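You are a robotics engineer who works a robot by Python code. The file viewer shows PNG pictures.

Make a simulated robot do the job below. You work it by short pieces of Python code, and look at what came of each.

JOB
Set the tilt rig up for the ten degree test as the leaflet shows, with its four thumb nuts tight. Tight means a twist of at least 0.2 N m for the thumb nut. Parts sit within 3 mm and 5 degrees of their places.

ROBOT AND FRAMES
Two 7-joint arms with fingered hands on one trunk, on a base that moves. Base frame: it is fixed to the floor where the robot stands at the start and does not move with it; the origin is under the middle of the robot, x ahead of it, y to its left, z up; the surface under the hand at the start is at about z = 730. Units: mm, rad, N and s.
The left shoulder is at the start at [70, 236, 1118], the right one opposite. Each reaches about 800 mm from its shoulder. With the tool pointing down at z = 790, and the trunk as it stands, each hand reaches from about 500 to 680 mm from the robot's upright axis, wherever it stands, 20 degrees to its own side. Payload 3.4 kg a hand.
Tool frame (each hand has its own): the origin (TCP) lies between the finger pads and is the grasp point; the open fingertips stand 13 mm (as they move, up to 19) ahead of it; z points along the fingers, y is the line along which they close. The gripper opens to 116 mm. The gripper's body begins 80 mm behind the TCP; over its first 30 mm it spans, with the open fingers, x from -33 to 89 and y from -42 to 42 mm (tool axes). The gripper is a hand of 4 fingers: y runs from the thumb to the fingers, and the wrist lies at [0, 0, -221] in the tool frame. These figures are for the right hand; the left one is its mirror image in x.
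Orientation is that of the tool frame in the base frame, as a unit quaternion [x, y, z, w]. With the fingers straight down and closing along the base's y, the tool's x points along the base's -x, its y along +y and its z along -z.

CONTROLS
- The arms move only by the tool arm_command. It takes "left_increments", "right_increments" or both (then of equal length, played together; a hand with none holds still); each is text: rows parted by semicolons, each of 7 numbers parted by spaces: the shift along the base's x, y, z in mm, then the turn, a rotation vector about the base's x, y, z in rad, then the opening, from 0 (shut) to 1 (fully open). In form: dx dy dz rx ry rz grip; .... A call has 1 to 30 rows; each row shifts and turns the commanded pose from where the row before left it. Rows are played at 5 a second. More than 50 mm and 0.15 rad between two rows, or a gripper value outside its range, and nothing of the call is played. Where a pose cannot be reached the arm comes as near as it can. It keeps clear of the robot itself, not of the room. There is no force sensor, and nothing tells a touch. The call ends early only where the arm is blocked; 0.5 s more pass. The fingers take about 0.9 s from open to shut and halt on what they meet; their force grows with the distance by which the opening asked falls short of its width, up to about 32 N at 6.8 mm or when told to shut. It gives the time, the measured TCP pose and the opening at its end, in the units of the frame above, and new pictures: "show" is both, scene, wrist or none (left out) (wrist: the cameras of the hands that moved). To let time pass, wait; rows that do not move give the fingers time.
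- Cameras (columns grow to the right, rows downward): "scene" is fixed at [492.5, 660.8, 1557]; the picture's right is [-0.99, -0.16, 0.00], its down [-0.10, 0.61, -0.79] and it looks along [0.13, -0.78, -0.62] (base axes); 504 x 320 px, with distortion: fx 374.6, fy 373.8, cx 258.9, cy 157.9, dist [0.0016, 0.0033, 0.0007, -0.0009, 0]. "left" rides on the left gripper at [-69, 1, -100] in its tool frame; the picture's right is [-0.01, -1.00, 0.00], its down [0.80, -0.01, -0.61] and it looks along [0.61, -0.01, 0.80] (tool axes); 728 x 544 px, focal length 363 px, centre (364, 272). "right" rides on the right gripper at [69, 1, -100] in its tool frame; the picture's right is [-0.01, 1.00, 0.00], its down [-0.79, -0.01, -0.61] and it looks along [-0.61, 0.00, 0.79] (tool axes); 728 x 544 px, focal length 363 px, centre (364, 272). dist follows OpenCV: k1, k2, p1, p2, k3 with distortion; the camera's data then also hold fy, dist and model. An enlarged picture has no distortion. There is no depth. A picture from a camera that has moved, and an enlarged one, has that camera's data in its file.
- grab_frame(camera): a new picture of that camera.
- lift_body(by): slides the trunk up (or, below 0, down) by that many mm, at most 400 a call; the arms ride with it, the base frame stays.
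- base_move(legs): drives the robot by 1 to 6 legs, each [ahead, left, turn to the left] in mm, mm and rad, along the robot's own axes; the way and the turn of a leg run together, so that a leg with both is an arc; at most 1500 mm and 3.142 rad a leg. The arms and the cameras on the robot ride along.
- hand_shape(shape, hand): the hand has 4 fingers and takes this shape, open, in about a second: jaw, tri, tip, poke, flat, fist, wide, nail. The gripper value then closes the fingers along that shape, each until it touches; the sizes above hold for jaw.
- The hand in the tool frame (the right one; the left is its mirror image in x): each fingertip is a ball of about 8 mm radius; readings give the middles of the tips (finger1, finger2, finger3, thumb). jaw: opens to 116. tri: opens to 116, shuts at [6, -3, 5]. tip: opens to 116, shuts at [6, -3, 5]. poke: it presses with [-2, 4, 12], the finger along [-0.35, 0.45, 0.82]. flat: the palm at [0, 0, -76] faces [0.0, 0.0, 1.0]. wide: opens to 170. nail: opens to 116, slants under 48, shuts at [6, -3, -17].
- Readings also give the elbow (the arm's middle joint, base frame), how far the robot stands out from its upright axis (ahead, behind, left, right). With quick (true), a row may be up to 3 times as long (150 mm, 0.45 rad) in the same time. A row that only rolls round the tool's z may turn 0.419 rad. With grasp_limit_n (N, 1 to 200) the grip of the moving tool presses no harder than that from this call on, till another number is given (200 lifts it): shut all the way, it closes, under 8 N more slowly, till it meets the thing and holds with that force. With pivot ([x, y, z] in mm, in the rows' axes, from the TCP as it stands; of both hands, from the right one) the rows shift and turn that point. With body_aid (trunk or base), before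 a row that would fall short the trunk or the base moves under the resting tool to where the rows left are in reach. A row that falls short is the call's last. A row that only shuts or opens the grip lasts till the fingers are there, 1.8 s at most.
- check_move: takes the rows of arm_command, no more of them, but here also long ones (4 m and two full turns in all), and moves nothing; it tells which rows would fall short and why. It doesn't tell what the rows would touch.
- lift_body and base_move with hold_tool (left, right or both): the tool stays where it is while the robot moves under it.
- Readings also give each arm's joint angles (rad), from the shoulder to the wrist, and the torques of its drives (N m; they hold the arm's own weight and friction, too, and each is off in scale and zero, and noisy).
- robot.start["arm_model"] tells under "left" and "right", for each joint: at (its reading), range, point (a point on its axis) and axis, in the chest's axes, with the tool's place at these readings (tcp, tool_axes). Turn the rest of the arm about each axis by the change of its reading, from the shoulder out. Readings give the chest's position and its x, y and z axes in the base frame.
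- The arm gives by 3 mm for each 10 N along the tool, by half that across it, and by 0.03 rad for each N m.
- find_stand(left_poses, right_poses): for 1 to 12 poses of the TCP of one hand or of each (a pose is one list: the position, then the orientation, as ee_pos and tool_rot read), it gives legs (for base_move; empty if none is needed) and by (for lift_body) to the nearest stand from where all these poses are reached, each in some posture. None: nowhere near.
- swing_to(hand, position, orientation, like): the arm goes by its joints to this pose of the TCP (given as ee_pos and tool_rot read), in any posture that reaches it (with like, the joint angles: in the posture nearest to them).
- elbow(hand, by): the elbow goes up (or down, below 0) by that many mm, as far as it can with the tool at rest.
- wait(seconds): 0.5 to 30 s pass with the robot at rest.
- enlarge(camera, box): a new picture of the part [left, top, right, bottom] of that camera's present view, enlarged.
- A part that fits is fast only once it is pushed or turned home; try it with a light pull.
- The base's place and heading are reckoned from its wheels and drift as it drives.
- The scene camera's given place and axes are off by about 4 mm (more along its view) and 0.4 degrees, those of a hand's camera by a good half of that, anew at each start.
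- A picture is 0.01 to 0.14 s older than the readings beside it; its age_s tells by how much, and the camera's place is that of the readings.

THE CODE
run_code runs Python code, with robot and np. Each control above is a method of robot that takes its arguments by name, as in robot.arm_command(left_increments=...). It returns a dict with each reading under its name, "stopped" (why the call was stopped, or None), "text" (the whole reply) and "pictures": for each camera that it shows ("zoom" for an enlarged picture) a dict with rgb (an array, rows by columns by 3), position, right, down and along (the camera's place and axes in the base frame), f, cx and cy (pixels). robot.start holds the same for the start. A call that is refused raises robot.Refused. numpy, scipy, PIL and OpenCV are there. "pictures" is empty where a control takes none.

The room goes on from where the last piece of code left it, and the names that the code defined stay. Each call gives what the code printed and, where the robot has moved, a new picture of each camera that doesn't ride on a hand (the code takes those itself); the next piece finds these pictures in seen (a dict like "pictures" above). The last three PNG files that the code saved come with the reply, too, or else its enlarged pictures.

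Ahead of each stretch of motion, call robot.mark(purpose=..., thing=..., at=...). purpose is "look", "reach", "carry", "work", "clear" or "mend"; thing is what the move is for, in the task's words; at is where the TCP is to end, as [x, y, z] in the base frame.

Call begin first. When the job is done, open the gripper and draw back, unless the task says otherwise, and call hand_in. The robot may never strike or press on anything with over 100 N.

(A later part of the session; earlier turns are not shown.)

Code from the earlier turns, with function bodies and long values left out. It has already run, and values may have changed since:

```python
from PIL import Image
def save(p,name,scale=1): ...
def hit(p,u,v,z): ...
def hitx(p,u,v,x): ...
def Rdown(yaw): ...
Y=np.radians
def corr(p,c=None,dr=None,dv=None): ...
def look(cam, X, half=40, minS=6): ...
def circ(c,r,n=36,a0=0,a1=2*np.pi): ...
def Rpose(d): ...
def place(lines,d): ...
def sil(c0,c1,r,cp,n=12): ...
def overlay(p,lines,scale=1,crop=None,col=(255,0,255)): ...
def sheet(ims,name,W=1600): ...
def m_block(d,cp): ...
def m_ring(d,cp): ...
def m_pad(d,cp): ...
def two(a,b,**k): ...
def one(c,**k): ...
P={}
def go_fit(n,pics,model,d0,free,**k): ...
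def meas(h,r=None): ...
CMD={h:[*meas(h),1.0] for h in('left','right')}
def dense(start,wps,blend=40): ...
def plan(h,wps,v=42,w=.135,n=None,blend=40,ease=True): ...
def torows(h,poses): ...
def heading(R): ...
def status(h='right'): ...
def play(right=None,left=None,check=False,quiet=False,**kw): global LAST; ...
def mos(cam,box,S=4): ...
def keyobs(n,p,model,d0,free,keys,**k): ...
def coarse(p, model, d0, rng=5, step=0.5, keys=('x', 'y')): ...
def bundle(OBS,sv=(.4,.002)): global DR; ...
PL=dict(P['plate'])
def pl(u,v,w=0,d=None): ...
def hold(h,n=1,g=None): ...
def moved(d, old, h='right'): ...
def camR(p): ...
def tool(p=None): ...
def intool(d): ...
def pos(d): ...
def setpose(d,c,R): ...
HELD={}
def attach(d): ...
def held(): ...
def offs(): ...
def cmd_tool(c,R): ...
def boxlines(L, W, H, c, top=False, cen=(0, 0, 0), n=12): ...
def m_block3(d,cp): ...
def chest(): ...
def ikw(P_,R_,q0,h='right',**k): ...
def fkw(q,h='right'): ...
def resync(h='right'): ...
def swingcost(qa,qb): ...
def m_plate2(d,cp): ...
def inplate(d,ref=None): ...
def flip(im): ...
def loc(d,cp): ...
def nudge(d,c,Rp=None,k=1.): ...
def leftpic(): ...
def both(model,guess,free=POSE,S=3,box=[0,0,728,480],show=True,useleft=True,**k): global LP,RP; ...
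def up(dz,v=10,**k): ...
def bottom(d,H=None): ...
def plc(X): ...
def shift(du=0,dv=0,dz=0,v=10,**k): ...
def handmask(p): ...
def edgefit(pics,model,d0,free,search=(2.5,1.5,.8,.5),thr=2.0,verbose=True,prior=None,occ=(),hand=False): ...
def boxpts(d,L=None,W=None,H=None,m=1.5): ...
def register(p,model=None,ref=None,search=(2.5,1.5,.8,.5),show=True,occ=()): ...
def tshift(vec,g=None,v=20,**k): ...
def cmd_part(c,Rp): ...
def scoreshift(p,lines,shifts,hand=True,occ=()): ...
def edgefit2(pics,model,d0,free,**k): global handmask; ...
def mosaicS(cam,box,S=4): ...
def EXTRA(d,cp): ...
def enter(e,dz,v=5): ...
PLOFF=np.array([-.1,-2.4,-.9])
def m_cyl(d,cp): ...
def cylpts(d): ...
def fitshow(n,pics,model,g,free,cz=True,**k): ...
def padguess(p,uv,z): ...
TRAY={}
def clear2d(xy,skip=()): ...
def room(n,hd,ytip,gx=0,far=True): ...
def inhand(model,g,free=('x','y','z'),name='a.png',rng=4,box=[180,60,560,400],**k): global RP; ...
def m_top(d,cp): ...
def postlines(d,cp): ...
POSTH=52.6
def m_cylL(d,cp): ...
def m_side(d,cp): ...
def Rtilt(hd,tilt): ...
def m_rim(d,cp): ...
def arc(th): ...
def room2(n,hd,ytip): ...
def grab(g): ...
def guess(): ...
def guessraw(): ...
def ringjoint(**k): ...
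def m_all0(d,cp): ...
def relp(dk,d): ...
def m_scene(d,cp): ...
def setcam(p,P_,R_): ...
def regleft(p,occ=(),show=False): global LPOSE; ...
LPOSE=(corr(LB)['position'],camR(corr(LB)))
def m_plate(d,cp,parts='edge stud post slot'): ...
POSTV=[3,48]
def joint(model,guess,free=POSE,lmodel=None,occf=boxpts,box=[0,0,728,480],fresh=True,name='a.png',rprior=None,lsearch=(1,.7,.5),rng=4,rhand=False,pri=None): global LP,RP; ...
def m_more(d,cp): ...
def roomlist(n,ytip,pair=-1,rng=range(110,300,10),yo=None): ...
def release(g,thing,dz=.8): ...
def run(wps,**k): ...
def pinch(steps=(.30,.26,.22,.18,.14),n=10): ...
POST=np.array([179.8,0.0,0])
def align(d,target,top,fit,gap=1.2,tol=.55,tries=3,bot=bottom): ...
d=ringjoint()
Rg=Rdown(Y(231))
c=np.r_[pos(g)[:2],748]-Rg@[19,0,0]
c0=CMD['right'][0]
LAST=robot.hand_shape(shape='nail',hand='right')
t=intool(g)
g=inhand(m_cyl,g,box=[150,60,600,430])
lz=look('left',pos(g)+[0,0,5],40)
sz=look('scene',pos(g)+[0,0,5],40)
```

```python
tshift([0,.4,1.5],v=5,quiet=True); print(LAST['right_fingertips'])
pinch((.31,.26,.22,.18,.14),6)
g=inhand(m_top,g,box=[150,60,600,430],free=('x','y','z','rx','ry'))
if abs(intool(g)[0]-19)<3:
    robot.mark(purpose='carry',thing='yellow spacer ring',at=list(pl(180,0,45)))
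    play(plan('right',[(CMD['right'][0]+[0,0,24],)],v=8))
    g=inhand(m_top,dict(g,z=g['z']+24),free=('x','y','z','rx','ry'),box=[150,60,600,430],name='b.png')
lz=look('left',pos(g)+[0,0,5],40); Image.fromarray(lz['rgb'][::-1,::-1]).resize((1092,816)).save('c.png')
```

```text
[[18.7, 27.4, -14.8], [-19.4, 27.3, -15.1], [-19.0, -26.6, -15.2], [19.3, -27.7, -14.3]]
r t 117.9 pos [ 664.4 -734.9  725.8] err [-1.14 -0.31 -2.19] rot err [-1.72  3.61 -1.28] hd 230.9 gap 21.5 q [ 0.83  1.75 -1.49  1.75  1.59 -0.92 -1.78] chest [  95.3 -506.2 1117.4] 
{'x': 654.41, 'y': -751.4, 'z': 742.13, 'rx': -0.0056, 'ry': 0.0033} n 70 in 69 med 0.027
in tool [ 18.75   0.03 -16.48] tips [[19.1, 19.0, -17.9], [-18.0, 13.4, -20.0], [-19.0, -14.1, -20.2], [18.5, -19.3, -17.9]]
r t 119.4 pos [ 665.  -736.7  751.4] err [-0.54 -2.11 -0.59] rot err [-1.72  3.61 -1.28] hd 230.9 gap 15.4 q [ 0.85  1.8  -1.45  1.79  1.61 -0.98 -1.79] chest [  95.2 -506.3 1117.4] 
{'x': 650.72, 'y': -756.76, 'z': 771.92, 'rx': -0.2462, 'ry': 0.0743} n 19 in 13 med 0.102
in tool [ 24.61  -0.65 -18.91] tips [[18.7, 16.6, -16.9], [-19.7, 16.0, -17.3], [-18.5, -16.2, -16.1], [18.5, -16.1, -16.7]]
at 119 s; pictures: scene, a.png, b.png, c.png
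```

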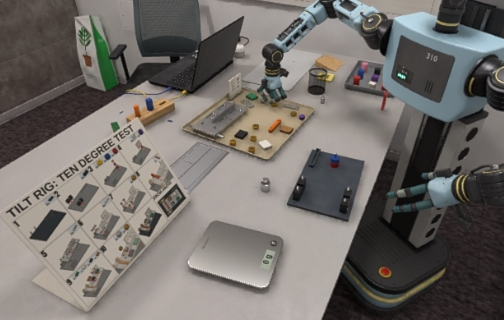

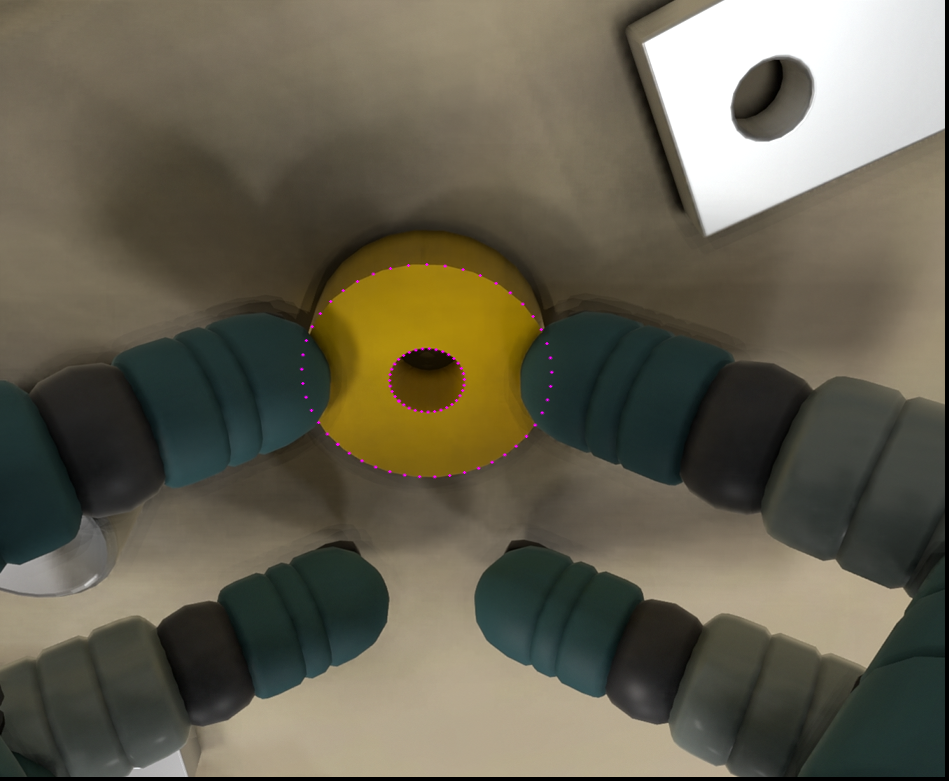

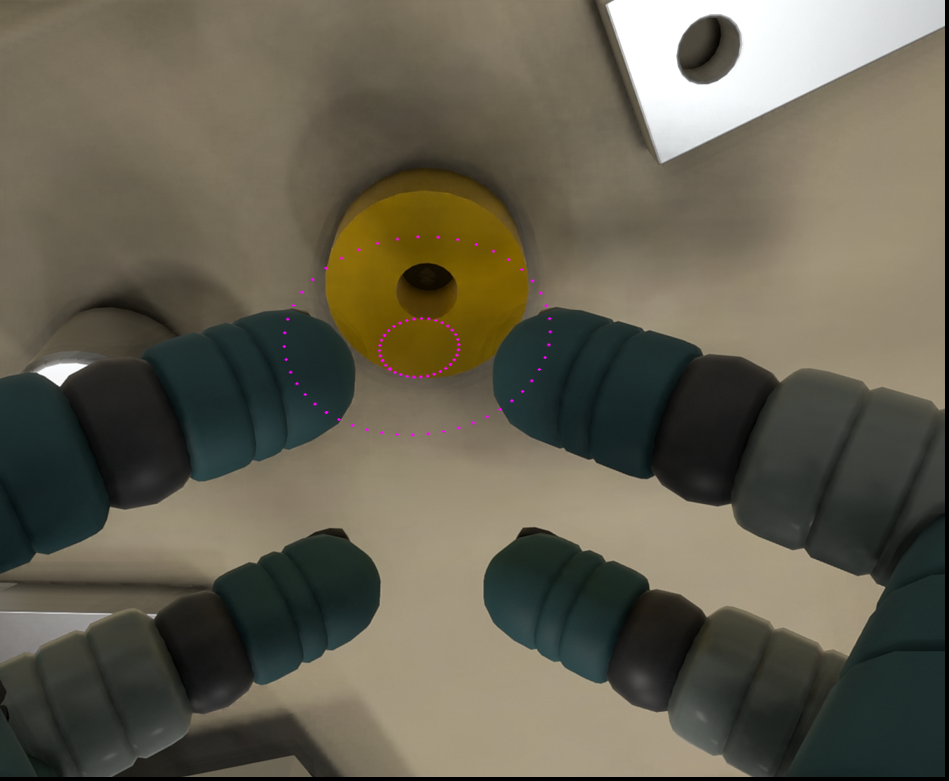

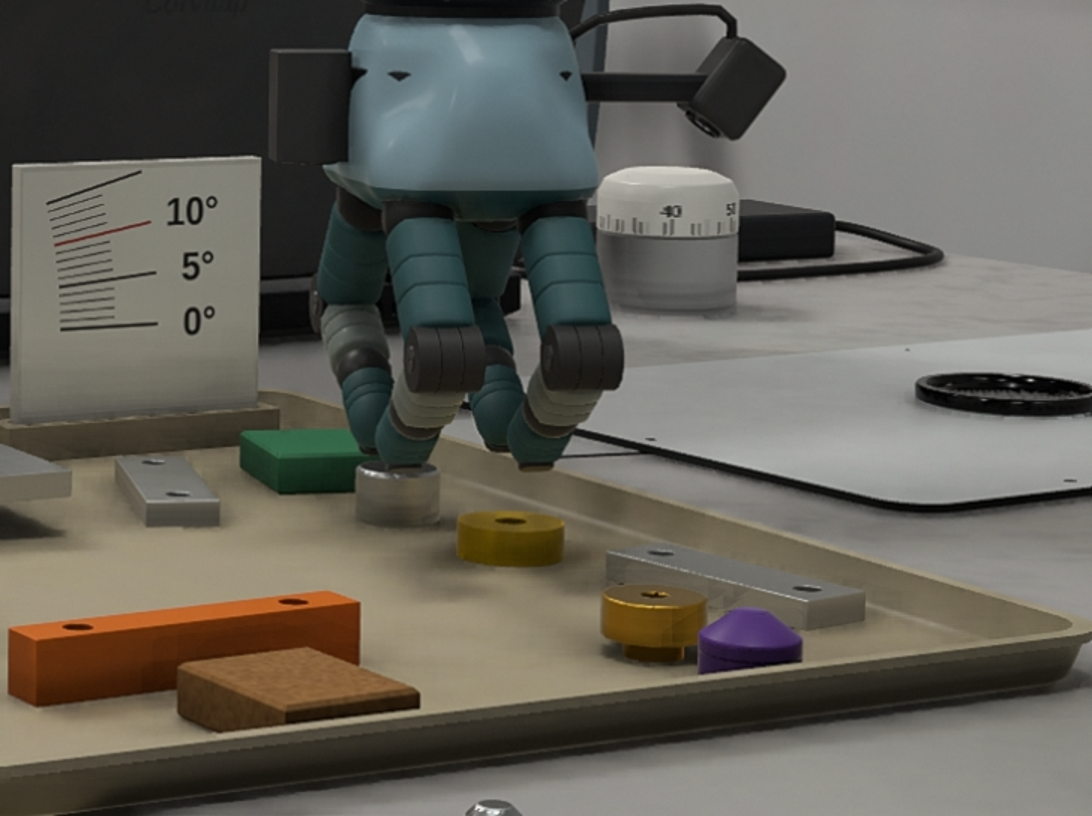

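```python
robot.mark(purpose='mend',thing='yellow spacer ring',at=list(CMD['right'][0]-[0,0,28]))
play(hold('right',1,.36),quiet=True)
g=inhand(m_cyl,dict(P['yel'],rx=0,ry=0),box=[150,60,600,430])
t=intool(g); tshift([t[0]-19,t[1],t[2]+16.5],v=10,quiet=True); print(LAST['right_fingertips'])
def sinkpinch(steps,n):
    c0=CMD['right'][0]; play([[c0-[0,0,dz],CMD['right'][1],x] for x,dz in steps],grasp_limit_n=n)
sinkpinch([(.31,1),(.26,2.3),(.22,3.5),(.18,4.3),(.14,4.6)],8)
g=inhand(m_top,g,box=[150,60,600,430],free=('x','y','z','rx','ry'))
lz=look('left',pos(g)+[0,0,5],40); Image.fromarray(lz['rgb'][::-1,::-1]).resize((1092,816)).save('c.png')
```

```text
{'x': 654.73, 'y': -751.39, 'z': 743.34} n 112 in 112 med 0.041
in tool [18.19 -0.26  9.33] tips [[18.4, 27.1, -14.6], [-18.9, 27.3, -15.2], [-18.8, -27.4, -14.4], [18.7, -27.0, -14.8]]
[[18.4, 27.1, -14.6], [-18.9, 27.3, -15.2], [-18.8, -27.4, -14.4], [18.7, -27.0, -14.8]]
r t 123.0 pos [ 666.  -736.4  722.8] err [-0.25 -2.27  1.24] rot err [-4.39  4.55 -1.28] hd 230.9 gap 23.3 q [ 0.82  1.74 -1.48  1.73  1.59 -0.91 -1.78] chest [  93.4 -506.8 1117.4] 
{'x': 656.17, 'y': -751.45, 'z': 743.13, 'rx': -0.0075, 'ry': 0.0039} n 72 in 72 med 0.024
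in tool [ 19.42  -0.52 -20.55] tips [[18.9, 18.0, -18.9], [-19.1, 13.6, -20.8], [-19.3, -13.9, -21.0], [19.0, -20.0, -18.9]]
at 123 s; pictures: scene, a.png, c.png
```

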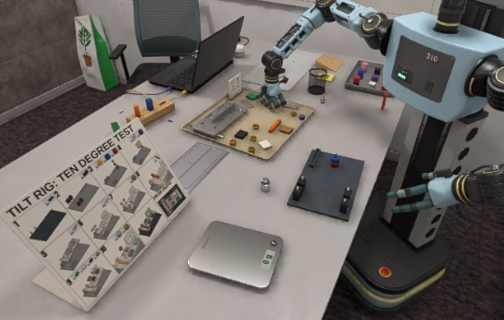

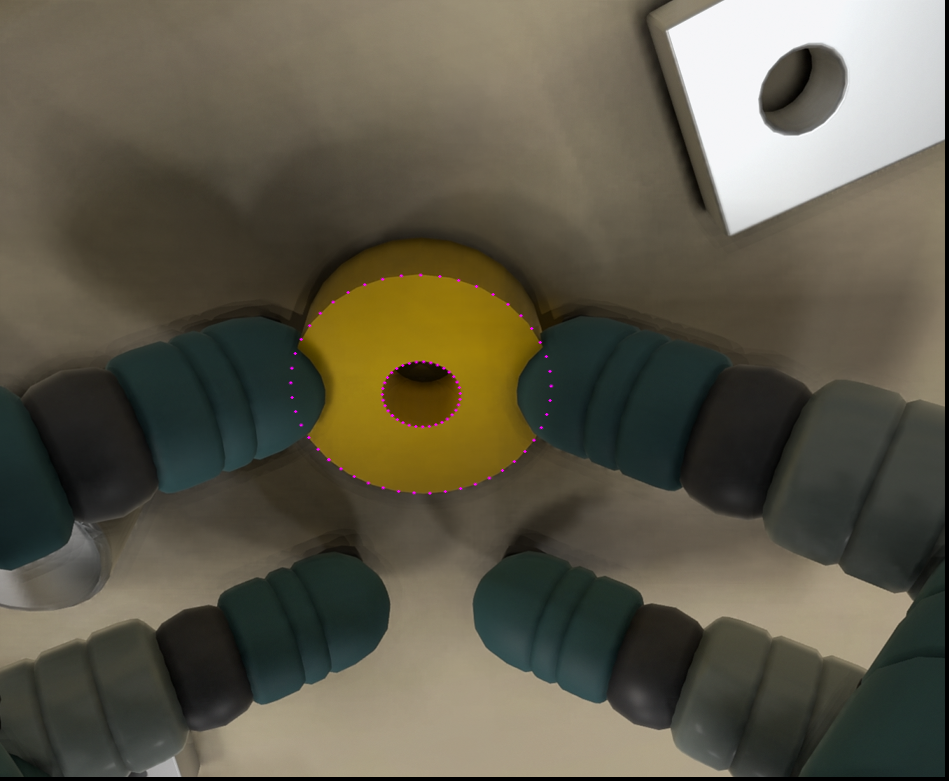

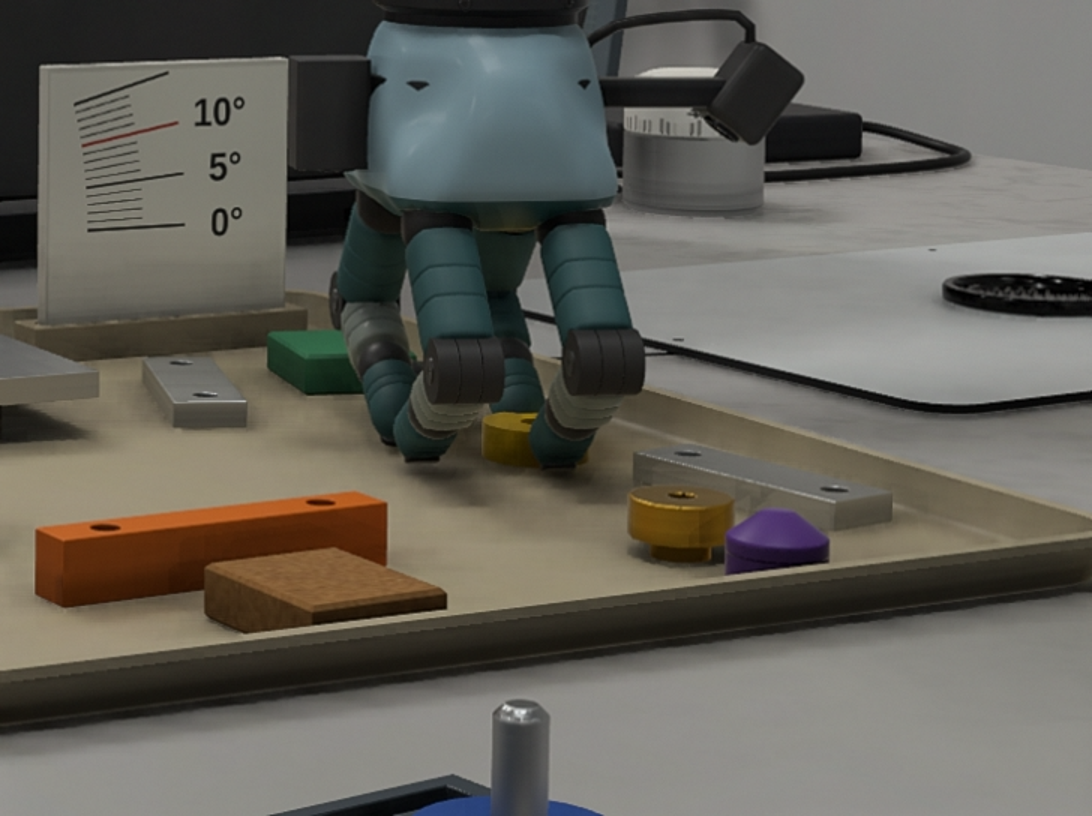

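```python
robot.mark(purpose='carry',thing='yellow spacer ring',at=list(pl(180,0,45)))
play(plan('right',[(CMD['right'][0]+[0,0,20],)],v=8))
g=inhand(m_top,dict(g,z=g['z']+20),free=('x','y','z','rx','ry'),box=[150,60,600,430],name='b.png')
lz=look('left',pos(g)+[0,0,5],40); Image.fromarray(lz['rgb'][::-1,::-1]).resize((1092,816)).save('c.png')
```

```text
r t 124.4 pos [ 666.6 -735.2  739.4] err [ 0.35 -1.07 -2.16] rot err [-1.72  3.61 -1.28] hd 230.9 gap 22.2 q [ 0.83  1.77 -1.45  1.76  1.6  -0.95 -1.78] chest [  95.1 -505.7 1117.5] 
{'x': 654.98, 'y': -751.41, 'z': 760.33, 'rx': -0.0155, 'ry': 0.002} n 70 in 70 med 0.034
in tool [ 19.33  -0.38 -19.67] tips [[18.1, 18.2, -18.4], [-18.9, 12.3, -20.5], [-19.9, -12.2, -20.0], [19.3, -18.8, -18.5]]
at 124 s; pictures: scene, b.png, c.png
```

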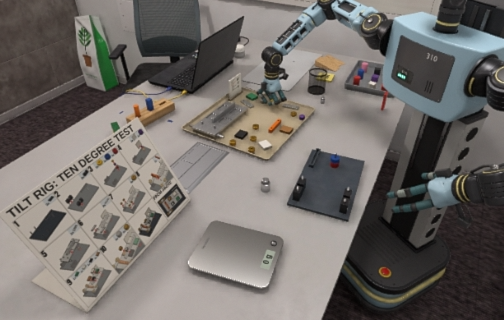

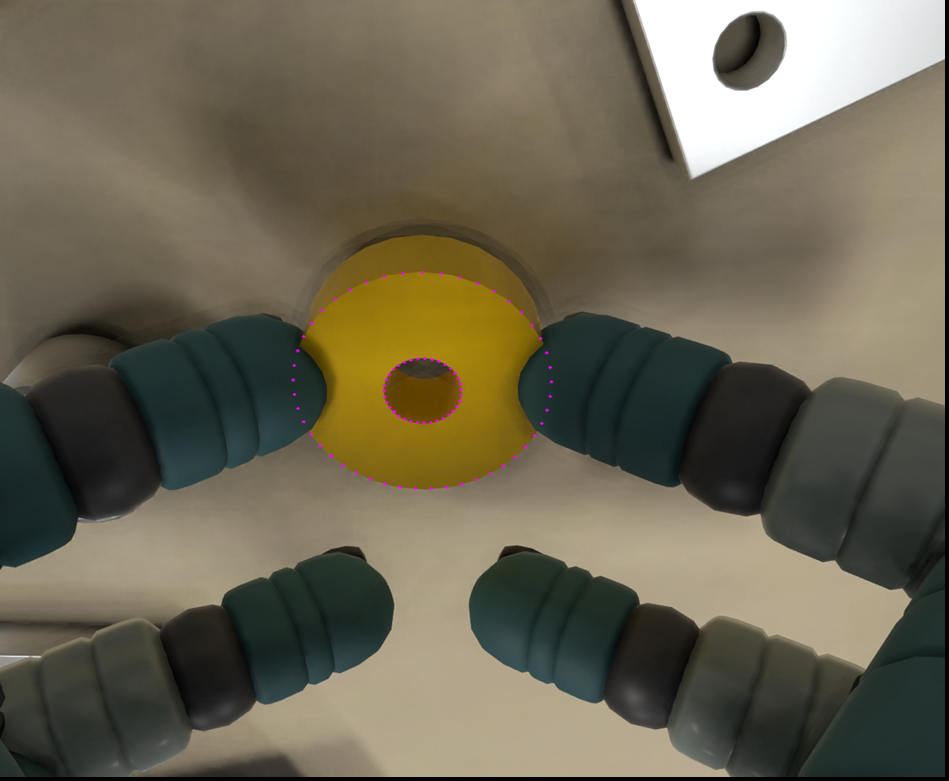

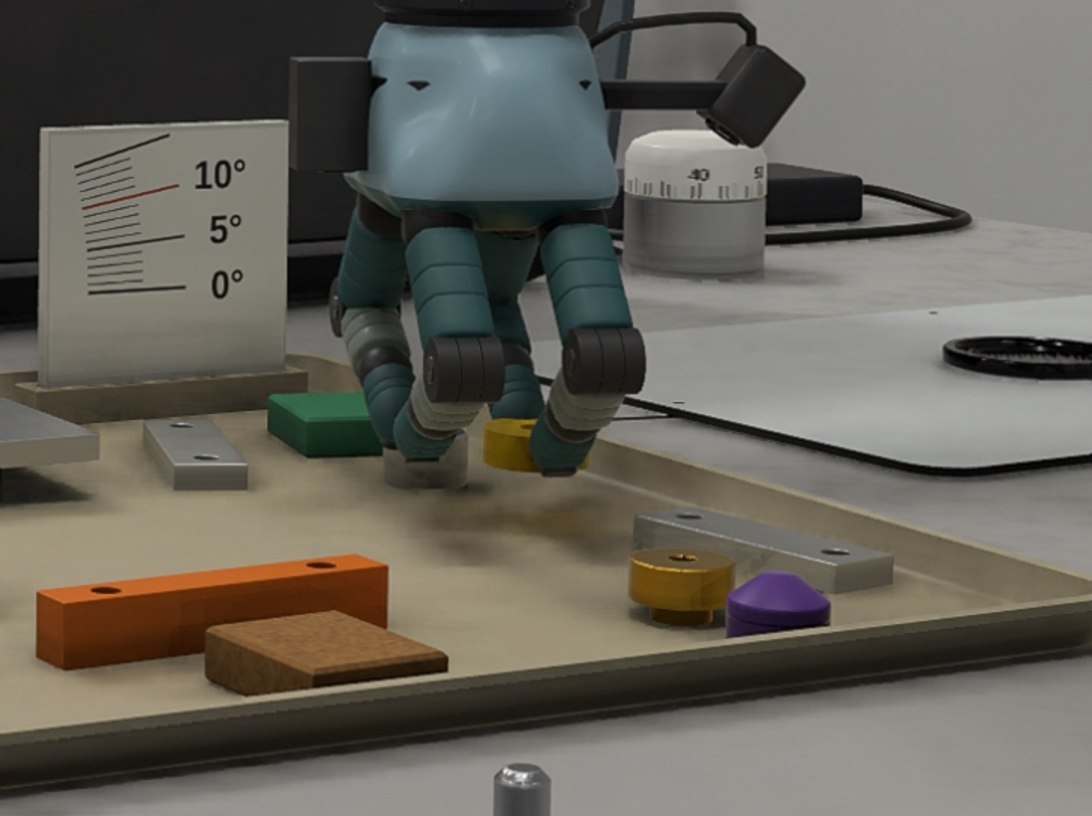

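```python
grab(g); POSTV[:]=[37,48]
Rg=Rdown(Y(215)); POFF=PLOFF+Rpose(PL)@[-1.6,-.6,1.5]
c=pl(180,0,POSTH+10+4)+POFF-Rg@HELD['t']
c0=CMD['right'][0]
run([(c0+[0,25,30],),([560,-500,790],Rdown(Y(222))),(c+[15,-8,16],Rg),(c+[0,0,12],Rg),(c,Rg)],blend=25,v=32)
d=ringjoint(); print(plc(bottom(d)),LAST['right_fingertips'])
```

```text
18 rows: every row is in reach
right 
r t 129.2 pos [ 405.3 -351.7  787.6] err [ 1.2  -0.33 -2.27] rot err [3.21 3.11 0.39] hd 215.0 gap 22.1 q [ 1.03  0.65 -1.42  2.14  1.11 -1.64 -0.05] chest [  94.  -503.5 1117.9] 
{'x': 390.93, 'y': -363.49, 'z': 808.18, 'rx': -0.0123, 'ry': 0.002} n 72 in 72 med 0.028
{'x': 389.9, 'y': -362.3, 'z': 807.13, 'yaw': -0.2792, 'ry': -0.0009, 'rx': -0.0114} n 358 in 245 med 0.086
 shift [-1.04  1.19 -1.05] pose [180.03   1.07  64.8 ] [1492.03   -0.92  -11.43] in tool [ 19.28  -0.32 -19.67]
[180.15   1.07  54.8 ] [[18.1, 18.2, -18.4], [-18.9, 12.3, -20.5], [-19.9, -12.2, -20.0], [19.3, -18.8, -18.5]]
at 129 s; pictures: scene, a.png
```

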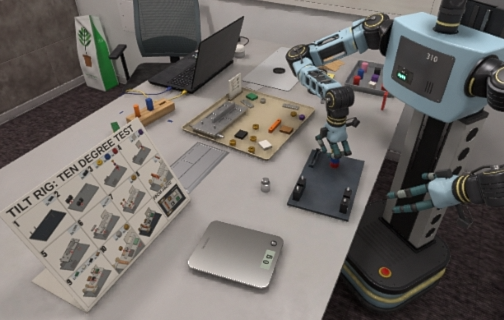

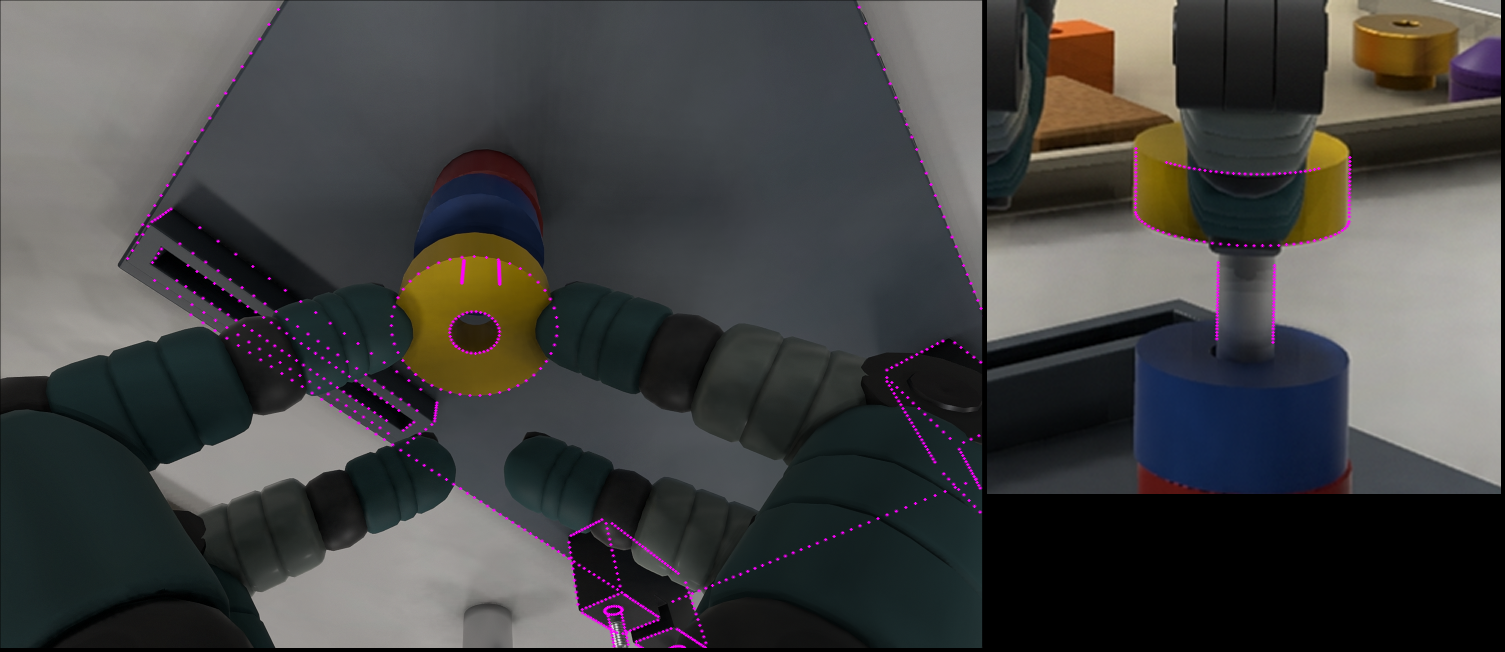

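```python
d,e,gp=align(d,POST,POSTH,ringjoint,tol=.7)
if np.hypot(*e[:2])<.8:
    shift(e[0],e[1],-gp-3.5,v=3); d=ringjoint(); b_=plc(bottom(d)); print(b_)
    if b_[2]<POSTH-2.5:
        e=POST-b_; shift(e[0]*.7,e[1]*.7,35.8-b_[2],v=7); d=ringjoint(); print(plc(bottom(d)))
```

```text
{'x': 390.47, 'y': -363.48, 'z': 807.75, 'rx': -0.0119, 'ry': 0.0013} n 73 in 73 med 0.028
{'x': 389.61, 'y': -362.35, 'z': 806.76, 'yaw': -0.2792, 'ry': -0.0017, 'rx': -0.011} n 355 in 248 med 0.086
 shift [-0.86  1.12 -0.99] pose [180.14   0.8   64.43] [1492.07   -1.66  -11.03] in tool [ 19.25  -0.32 -19.64]
bottom [180.26   0.81  54.43]
{'x': 389.19, 'y': -363.08, 'z': 807.0, 'rx': -0.0142, 'ry': 0.0004} n 72 in 72 med 0.027
{'x': 388.33, 'y': -361.26, 'z': 806.16, 'yaw': -0.2793, 'ry': -0.0021, 'rx': -0.0115} n 351 in 252 med 0.086
 shift [-0.86  1.82 -0.83] pose [179.32  -0.67  63.83] [1492.     -2.13  -11.45] in tool [ 19.26  -0.32 -19.64]
bottom [179.44  -0.65  53.83]
{'x': 388.77, 'y': -363.27, 'z': 806.72, 'rx': -0.0141, 'ry': 0.0012} n 72 in 72 med 0.028
{'x': 387.9, 'y': -361.45, 'z': 805.87, 'yaw': -0.279, 'ry': -0.0012, 'rx': -0.0112} n 349 in 247 med 0.086
 shift [-0.87  1.82 -0.84] pose [179.6   -1.05  63.54] [1492.23   -1.22  -11.25] in tool [ 19.27  -0.32 -19.66]
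bottom [179.71  -1.05  53.54]
at 131 s; pictures: scene, a.png
```

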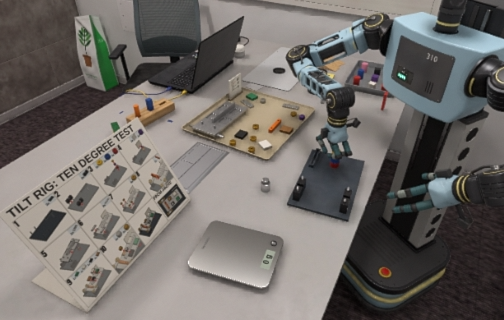

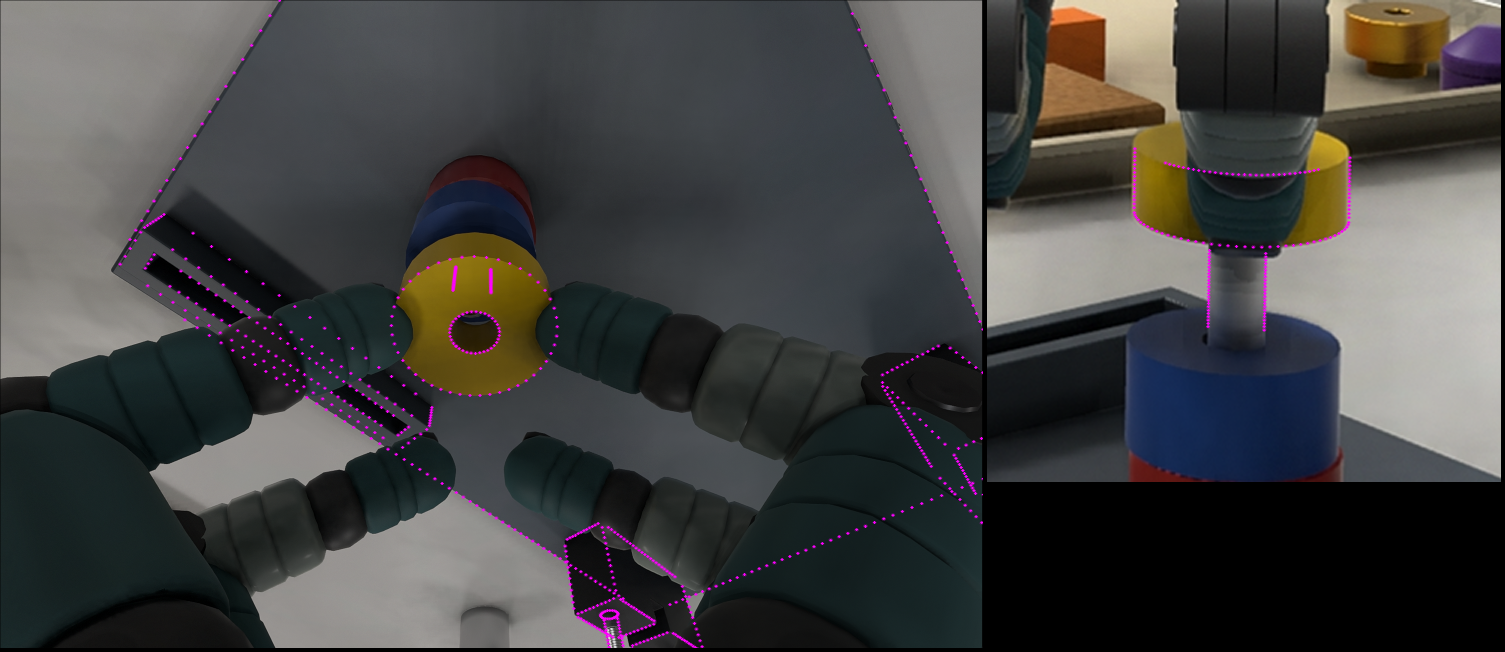

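```python
def shift(du=0,dv=0,dz=0,v=10,settle=0,**k):
    pp=plan('right',[(CMD['right'][0]+Rpose(PL)@[du,dv,dz],)],v=v,ease=False); return play(pp+[pp[-1]]*settle,**k)
shift(.1,.5,-4.2,v=1.5); d=ringjoint(); b_=plc(bottom(d)); print(b_)
if b_[2]<POSTH-2.3:
    e=POST-b_; shift(e[0]*.7,e[1]*.7,35.8-b_[2],v=7); d=ringjoint(); print(plc(bottom(d)))
```

```text
r t 131.7 pos [ 404.7 -351.4  782.8] err [ 1.25 -0.52 -1.21] rot err [3.21 3.11 0.39] hd 215.0 gap 21.9 q [ 1.03  0.64 -1.43  2.13  1.1  -1.63 -0.05] chest [  94.  -503.5 1117.9] 
{'x': 389.75, 'y': -363.64, 'z': 802.71, 'rx': -0.0004, 'ry': 0.0136} n 72 in 72 med 0.030
{'x': 388.86, 'y': -362.26, 'z': 801.97, 'yaw': -0.2791, 'ry': 0.0113, 'rx': -0.0006} n 331 in 241 med 0.076
 shift [-0.89  1.38 -0.74] pose [180.21   0.05  59.63] [1492.13   11.32   -0.61] in tool [ 19.27  -0.79 -19.47]
[180.2   -0.07  49.63]
r t 132.7 pos [ 404.6 -352.3  770.4] err [ 1.05 -1.68  0.22] rot err [ 2.51 -1.31 -1.52] hd 214.9 gap 21.8 q [ 1.01  0.64 -1.45  2.12  1.07 -1.61 -0.06] chest [  93.6 -503.1 1117.9] 
{'x': 389.89, 'y': -363.91, 'z': 789.48, 'rx': -0.0003, 'ry': 0.0114} n 69 in 64 med 0.061
{'x': 389.32, 'y': -362.69, 'z': 790.02, 'yaw': -0.2807, 'ry': 0.0111, 'rx': -0.0007} n 254 in 209 med 0.085
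 shift [-0.57  1.23  0.54] pose [180.53   0.59  47.68] [1490.62   11.11   -0.67] in tool [ 19.13  -0.57 -19.39]
[180.53   0.48  37.68]
at 133 s; pictures: scene, a.png
```

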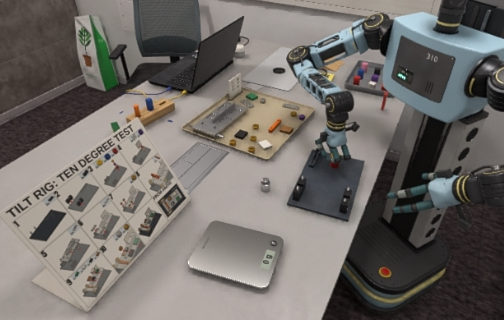

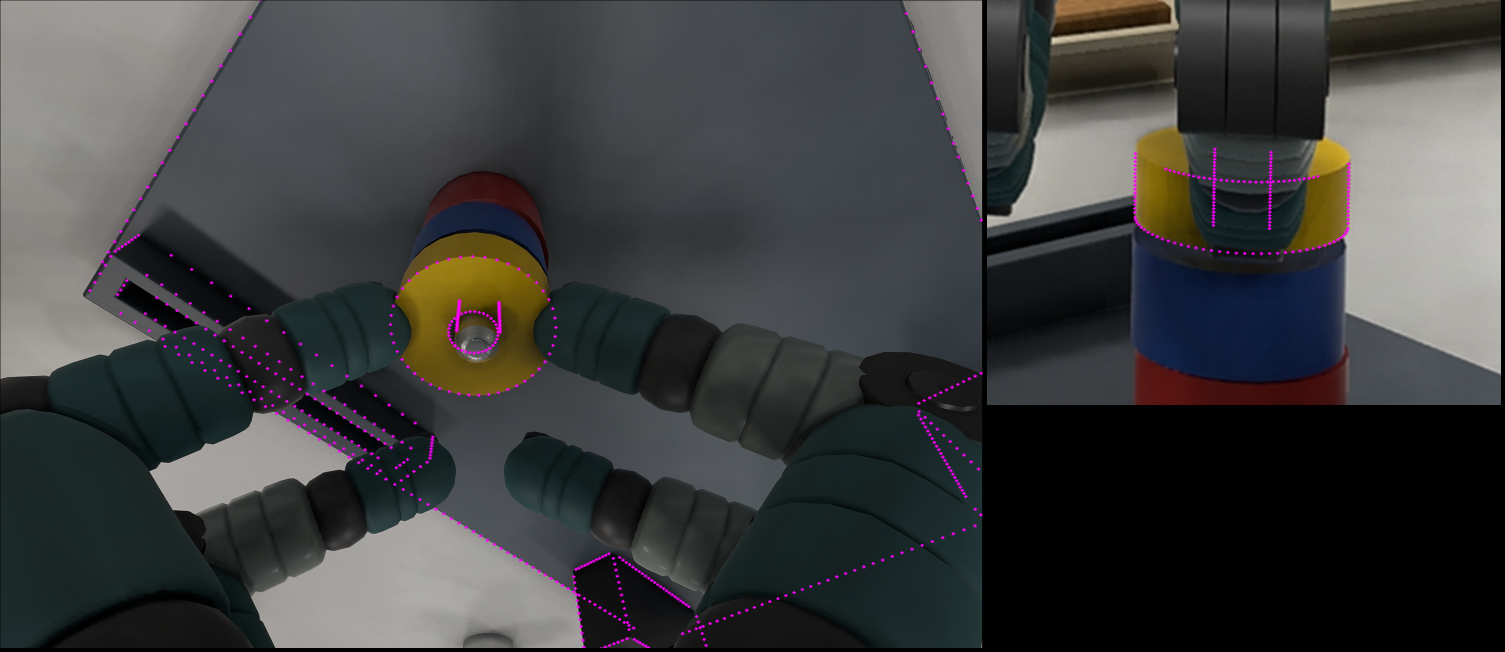

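```python
release(.36,'yellow spacer ring',2.0); TRAY.pop('yel')
robot.mark(purpose='reach',thing='purple cap',at=[510,-655,750])
c0=CMD['right'][0]; Rg=Rtilt(Y(160),Y(-15))
c=np.array([525,-661.4,742])-Rg@[-19,0,5]
run([(c0+[0,0,45],),([530,-490,815],Rtilt(Y(190),Y(-8)),.7),(c+[12,8,62],Rg,1.)],blend=30)
LAST=robot.hand_shape(shape='jaw',hand='right'); CMD['right'][2]=1.
run([(c+[0,0,32],Rg,.31)],v=15)
RP=mos('right',[100,0,640,430],3); save(RP,'a.png',.7)
lz=look('left',[525,-661,750],30); Image.fromarray(lz['rgb'][::-1,::-1]).resize((1092,816)).save('c.png')
sz=look('scene',[525,-661,750],30); save(sz,'b.png',2); print(LAST['right_fingertips'])
```

```text
11 rows: every row is in reach
right 
r t 137.8 pos [ 521.5 -650.3  810.5] err [ 0.53 -2.73 -3.25] rot err [-1.08  1.21  0.38] hd 160.0 gap 116.2 q [ 0.88  1.97 -1.37  2.28  1.75 -1.13 -0.3 ] chest [  93.7 -505.  1118.9] 
4 rows: every row is in reach
right 
r t 140.1 pos [ 510.  -659.6  780.3] err [ 1.03 -4.03 -3.45] rot err [-1.08  1.21  0.38] hd 160.0 gap 40.9 q [ 0.83  1.95 -1.45  2.27  1.69 -1.02 -0.3 ] chest [  93.7 -505.  1118.9] 
[[19.6, 30.8, 4.6], [-18.9, 31.0, 4.9], [-19.1, -31.2, 5.0], [19.2, -28.3, 5.3]]
at 140 s; pictures: scene, a.png, c.png, b.png
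```

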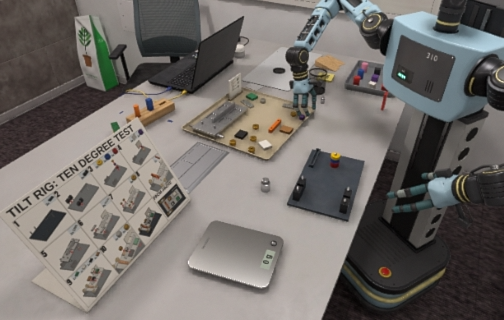

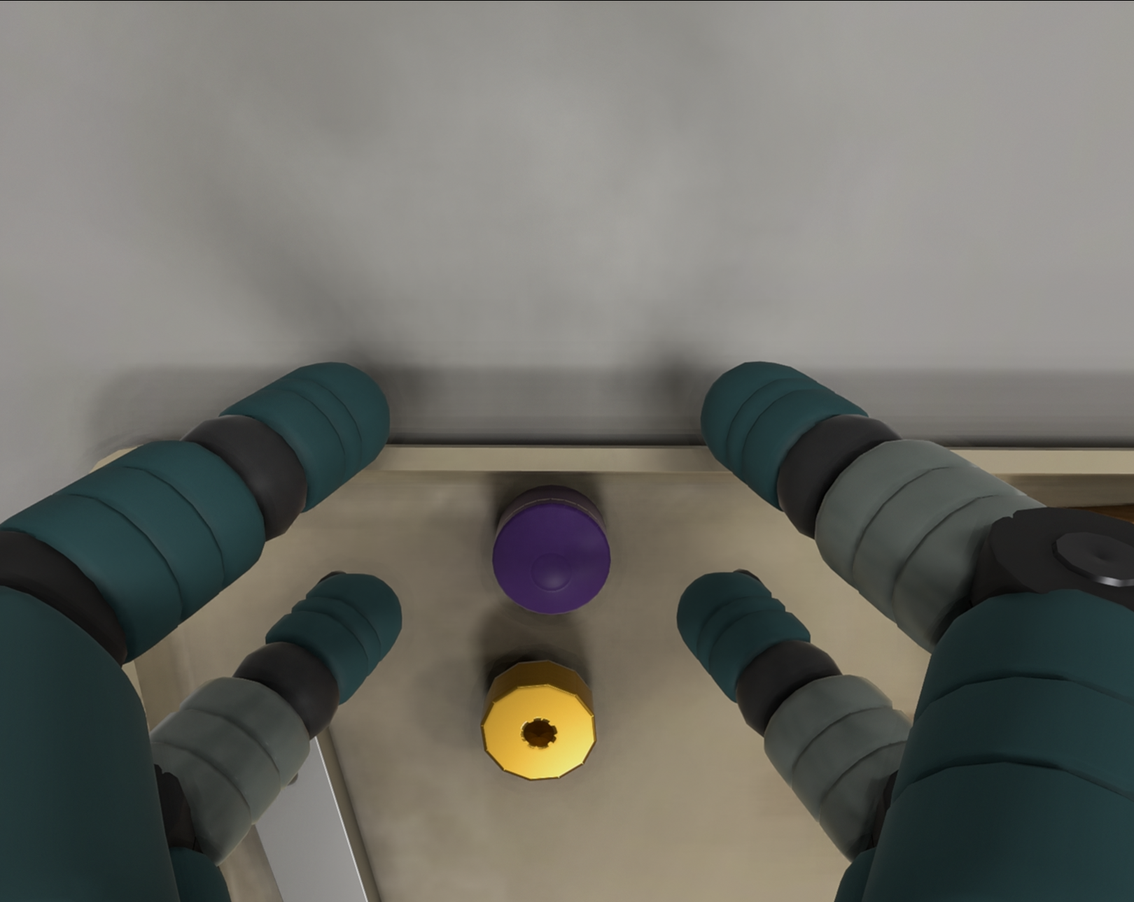

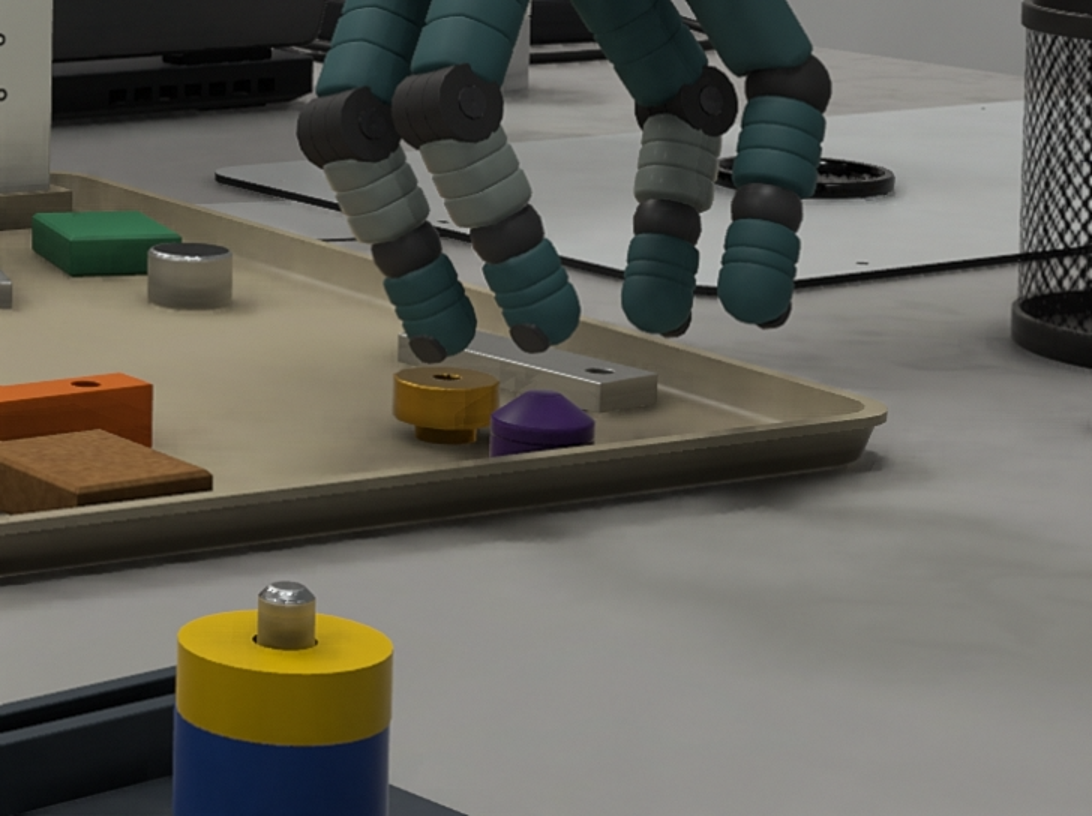

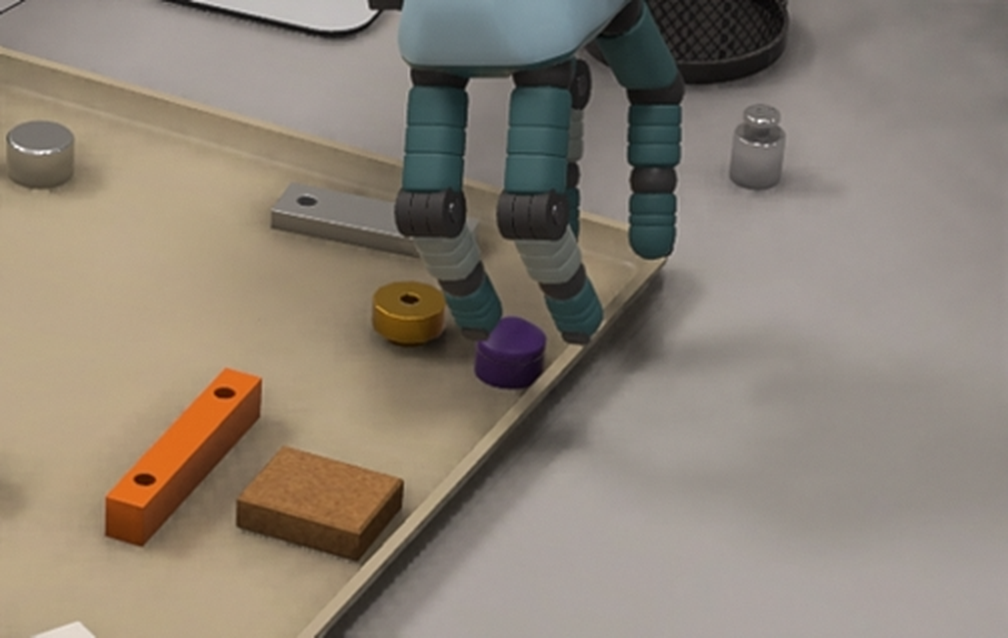

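```python
def m_cap(d,cp):
    c=loc(d,cp); a=np.arctan2(c[1],c[0]); rho=np.hypot(c[0],c[1]); hw=np.arccos(min(.99,d['r']/max(1e-3,rho)))
    steep=c[2]>.8*rho
    L=[circ([0,0,0],d['r'],48)] if steep else [circ([0,0,0],d['r'],30,a-hw,a+hw)]
    L+=[circ([0,0,-d['H']],d['r'],36,a-hw*.95,a+hw*.95)]
    if rho>2*d['r']: L+=sil([0,0,-1],[0,0,-d['H']+1],d['r'],c,12)
    return place(L,d)
g=dict(x=525,y=-661.4,z=746,r=13,H=13.5,yaw=0,rx=0,ry=0)
g=edgefit([RP],m_cap,coarse(RP,m_cap,g,5),['x','y','r','H'],search=(2,1,.6),thr=1)
n4=edgefit([RP],m_ring,coarse(RP,m_ring,dict(P['n4'],r=12.75),5),['x','y'],search=(1.5,1,.6))
setcam(lz,*LPOSE); q=corr(lz)
print('left view heights',[hitx(q,727-u/1.5,543-v/1.5,x)[2] for u,v,x in[(542,392,525),(492,428,525),(592,428,525)]],np.linalg.norm(hit(q,727-490/1.5,543-440/1.5,742)-hit(q,727-594/1.5,543-440/1.5,742)))
sheet([overlay(RP,m_cap(g,corr(RP)['position']),2,60)],'a.png'); print(intool(g),tool()[0]-CMD['right'][0])
```

```text
{'x': 525.35, 'y': -661.72, 'r': 11.89, 'H': 28.46} n 95 in 72 med 0.056
{'x': 562.6, 'y': -678.56} n 72 in 45 med 0.122
left view heights [np.float64(752.3596531373673), np.float64(747.3998748902475), np.float64(739.8110968451689)] 24.66684378877866
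[-22.84   2.08  29.27] [ 2.06 -3.08 -3.57]
at 140 s; pictures: a.png
```

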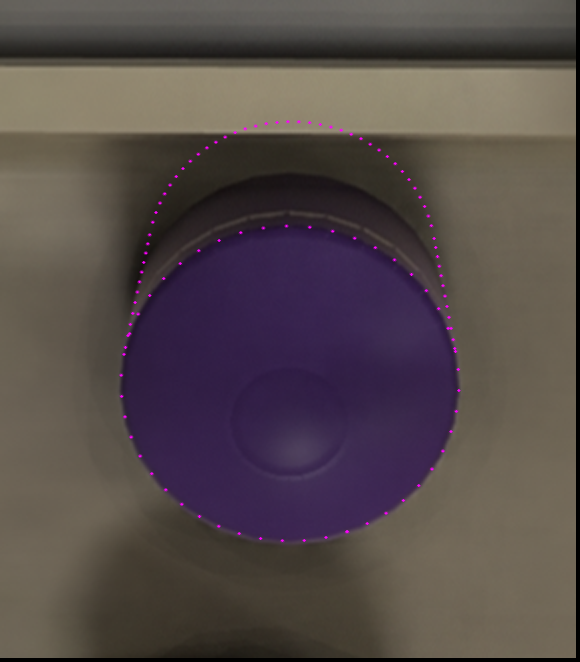

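```python
g.update(r=11.95,H=12,z=745); g=edgefit([RP],m_cap,g,['x','y','z','H'],search=(1,.7,.5),thr=1)
p_,R_=tool(); tip=p_+R_@[-19,0,4.8]; want=np.array([g['x'],g['y'],g['z']-g['H']+9.3]); print(want-tip)
c0=CMD['right'][0]
play(plan('right',[(c0+(want-tip)*[1,1,.4],),(c0+want-tip,)],v=10,blend=4),quiet=True)
g=inhand(m_cap,g,box=[150,60,600,430]); print(tool()[0]+tool()[1]@[-19,0,4.8]-pos(g))
```

```text
{'x': 525.65, 'y': -661.84, 'z': 745.16, 'H': 13.33} n 108 in 97 med 0.038
[ -1.47   2.66 -29.5 ]
{'x': 525.75, 'y': -661.26, 'z': 746.83} n 105 in 87 med 0.040
in tool [-19.32   0.49   2.  ] tips [[18.9, 26.9, 5.3], [-19.1, 25.8, 4.8], [-19.1, -26.2, 4.6], [19.1, -26.2, 5.0]]
[-1.14 -0.11 -2.62]
at 142 s; pictures: scene, a.png
```

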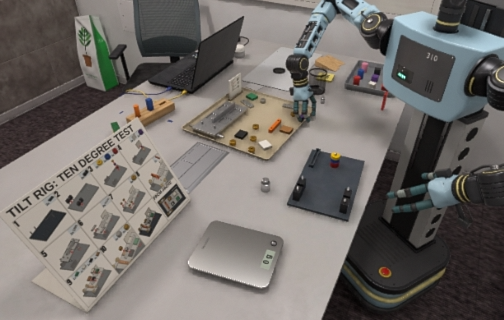

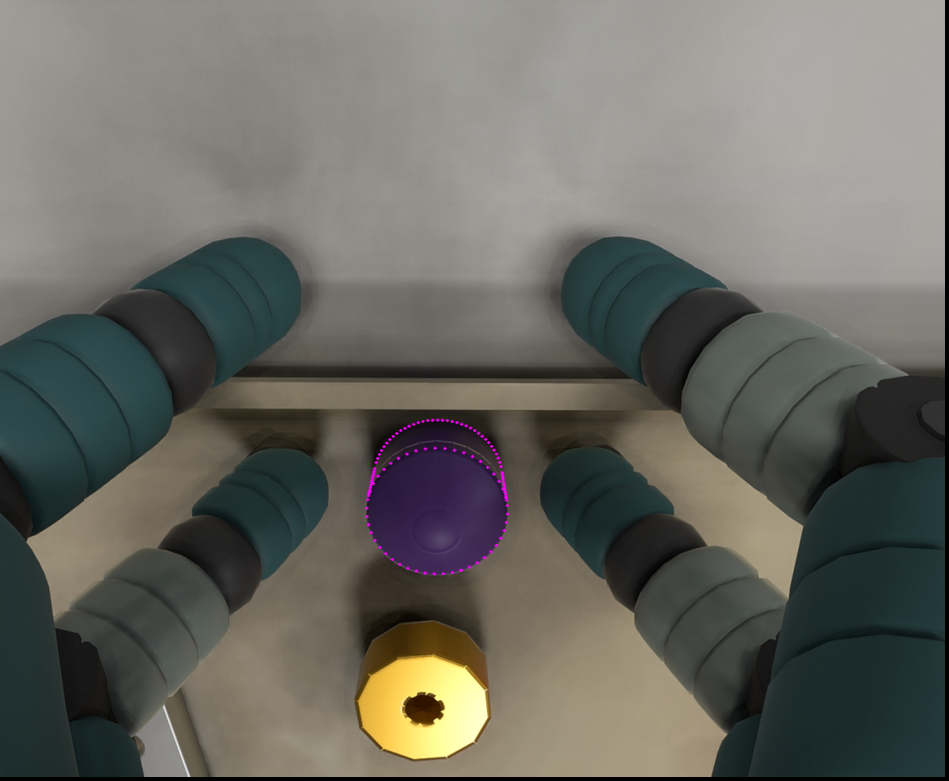

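```python
c0=CMD['right'][0]; R_=CMD['right'][1]
play([[c0+np.array([.7,-.3,-2.2])*k,R_,x] for x,k in((.26,.6),(.21,1),(.17,1),(.13,1),(.08,1))],grasp_limit_n=10)
g=inhand(m_cap,g,box=[150,60,600,430],free=('x','y','z','rx','ry'))
if abs(intool(g)[0]+19)<3:
    robot.mark(purpose='carry',thing='purple cap',at=list(pl(180,0,55)))
    play(plan('right',[(CMD['right'][0]+[3,0,28],)],v=9))
    g=inhand(m_cap,guess() if False else dict(g,x=g['x']+3,z=g['z']+28),free=('x','y','z','rx','ry'),box=[150,60,600,430],name='b.png')
lz=look('left',pos(g),30); Image.fromarray(lz['rgb'][::-1,::-1]).resize((1092,816)).save('c.png')
```

```text
r t 152.8 pos [ 507.4 -656.4  751.5] err [-0.8  -3.2  -0.54] rot err [-1.47 -1.    0.68] hd 160.0 gap 18.2 q [ 0.79  1.87 -1.49  2.23  1.62 -0.95 -0.27] chest [  93.6 -504.9 1118.9] 
{'x': 523.81, 'y': -661.69, 'z': 747.66, 'rx': -0.0438, 'ry': -0.0678} n 33 in 31 med 0.022
in tool [-16.41  -0.02  -1.48] tips [[19.1, 3.7, -0.4], [-19.3, 17.0, 3.5], [-18.9, -16.4, 3.9], [19.2, -10.0, 2.0]]
r t 159.3 pos [ 511.6 -655.4  779.6] err [ 0.4  -2.2  -0.44] rot err [-1.08  1.21  0.38] hd 160.0 gap 18.2 q [ 0.81  1.94 -1.44  2.27  1.68 -1.02 -0.29] chest [  93.7 -505.  1118.9] 
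{'x': 528.37, 'y': -661.99, 'z': 776.92, 'rx': -0.041, 'ry': -0.0645} n 32 in 30 med 0.030
in tool [-16.78   0.05  -1.23] tips [[19.1, 3.7, -0.4], [-19.3, 17.0, 3.5], [-18.9, -16.4, 3.9], [19.2, -10.0, 2.0]]
at 165 s; pictures: scene, a.png, b.png, c.png
```

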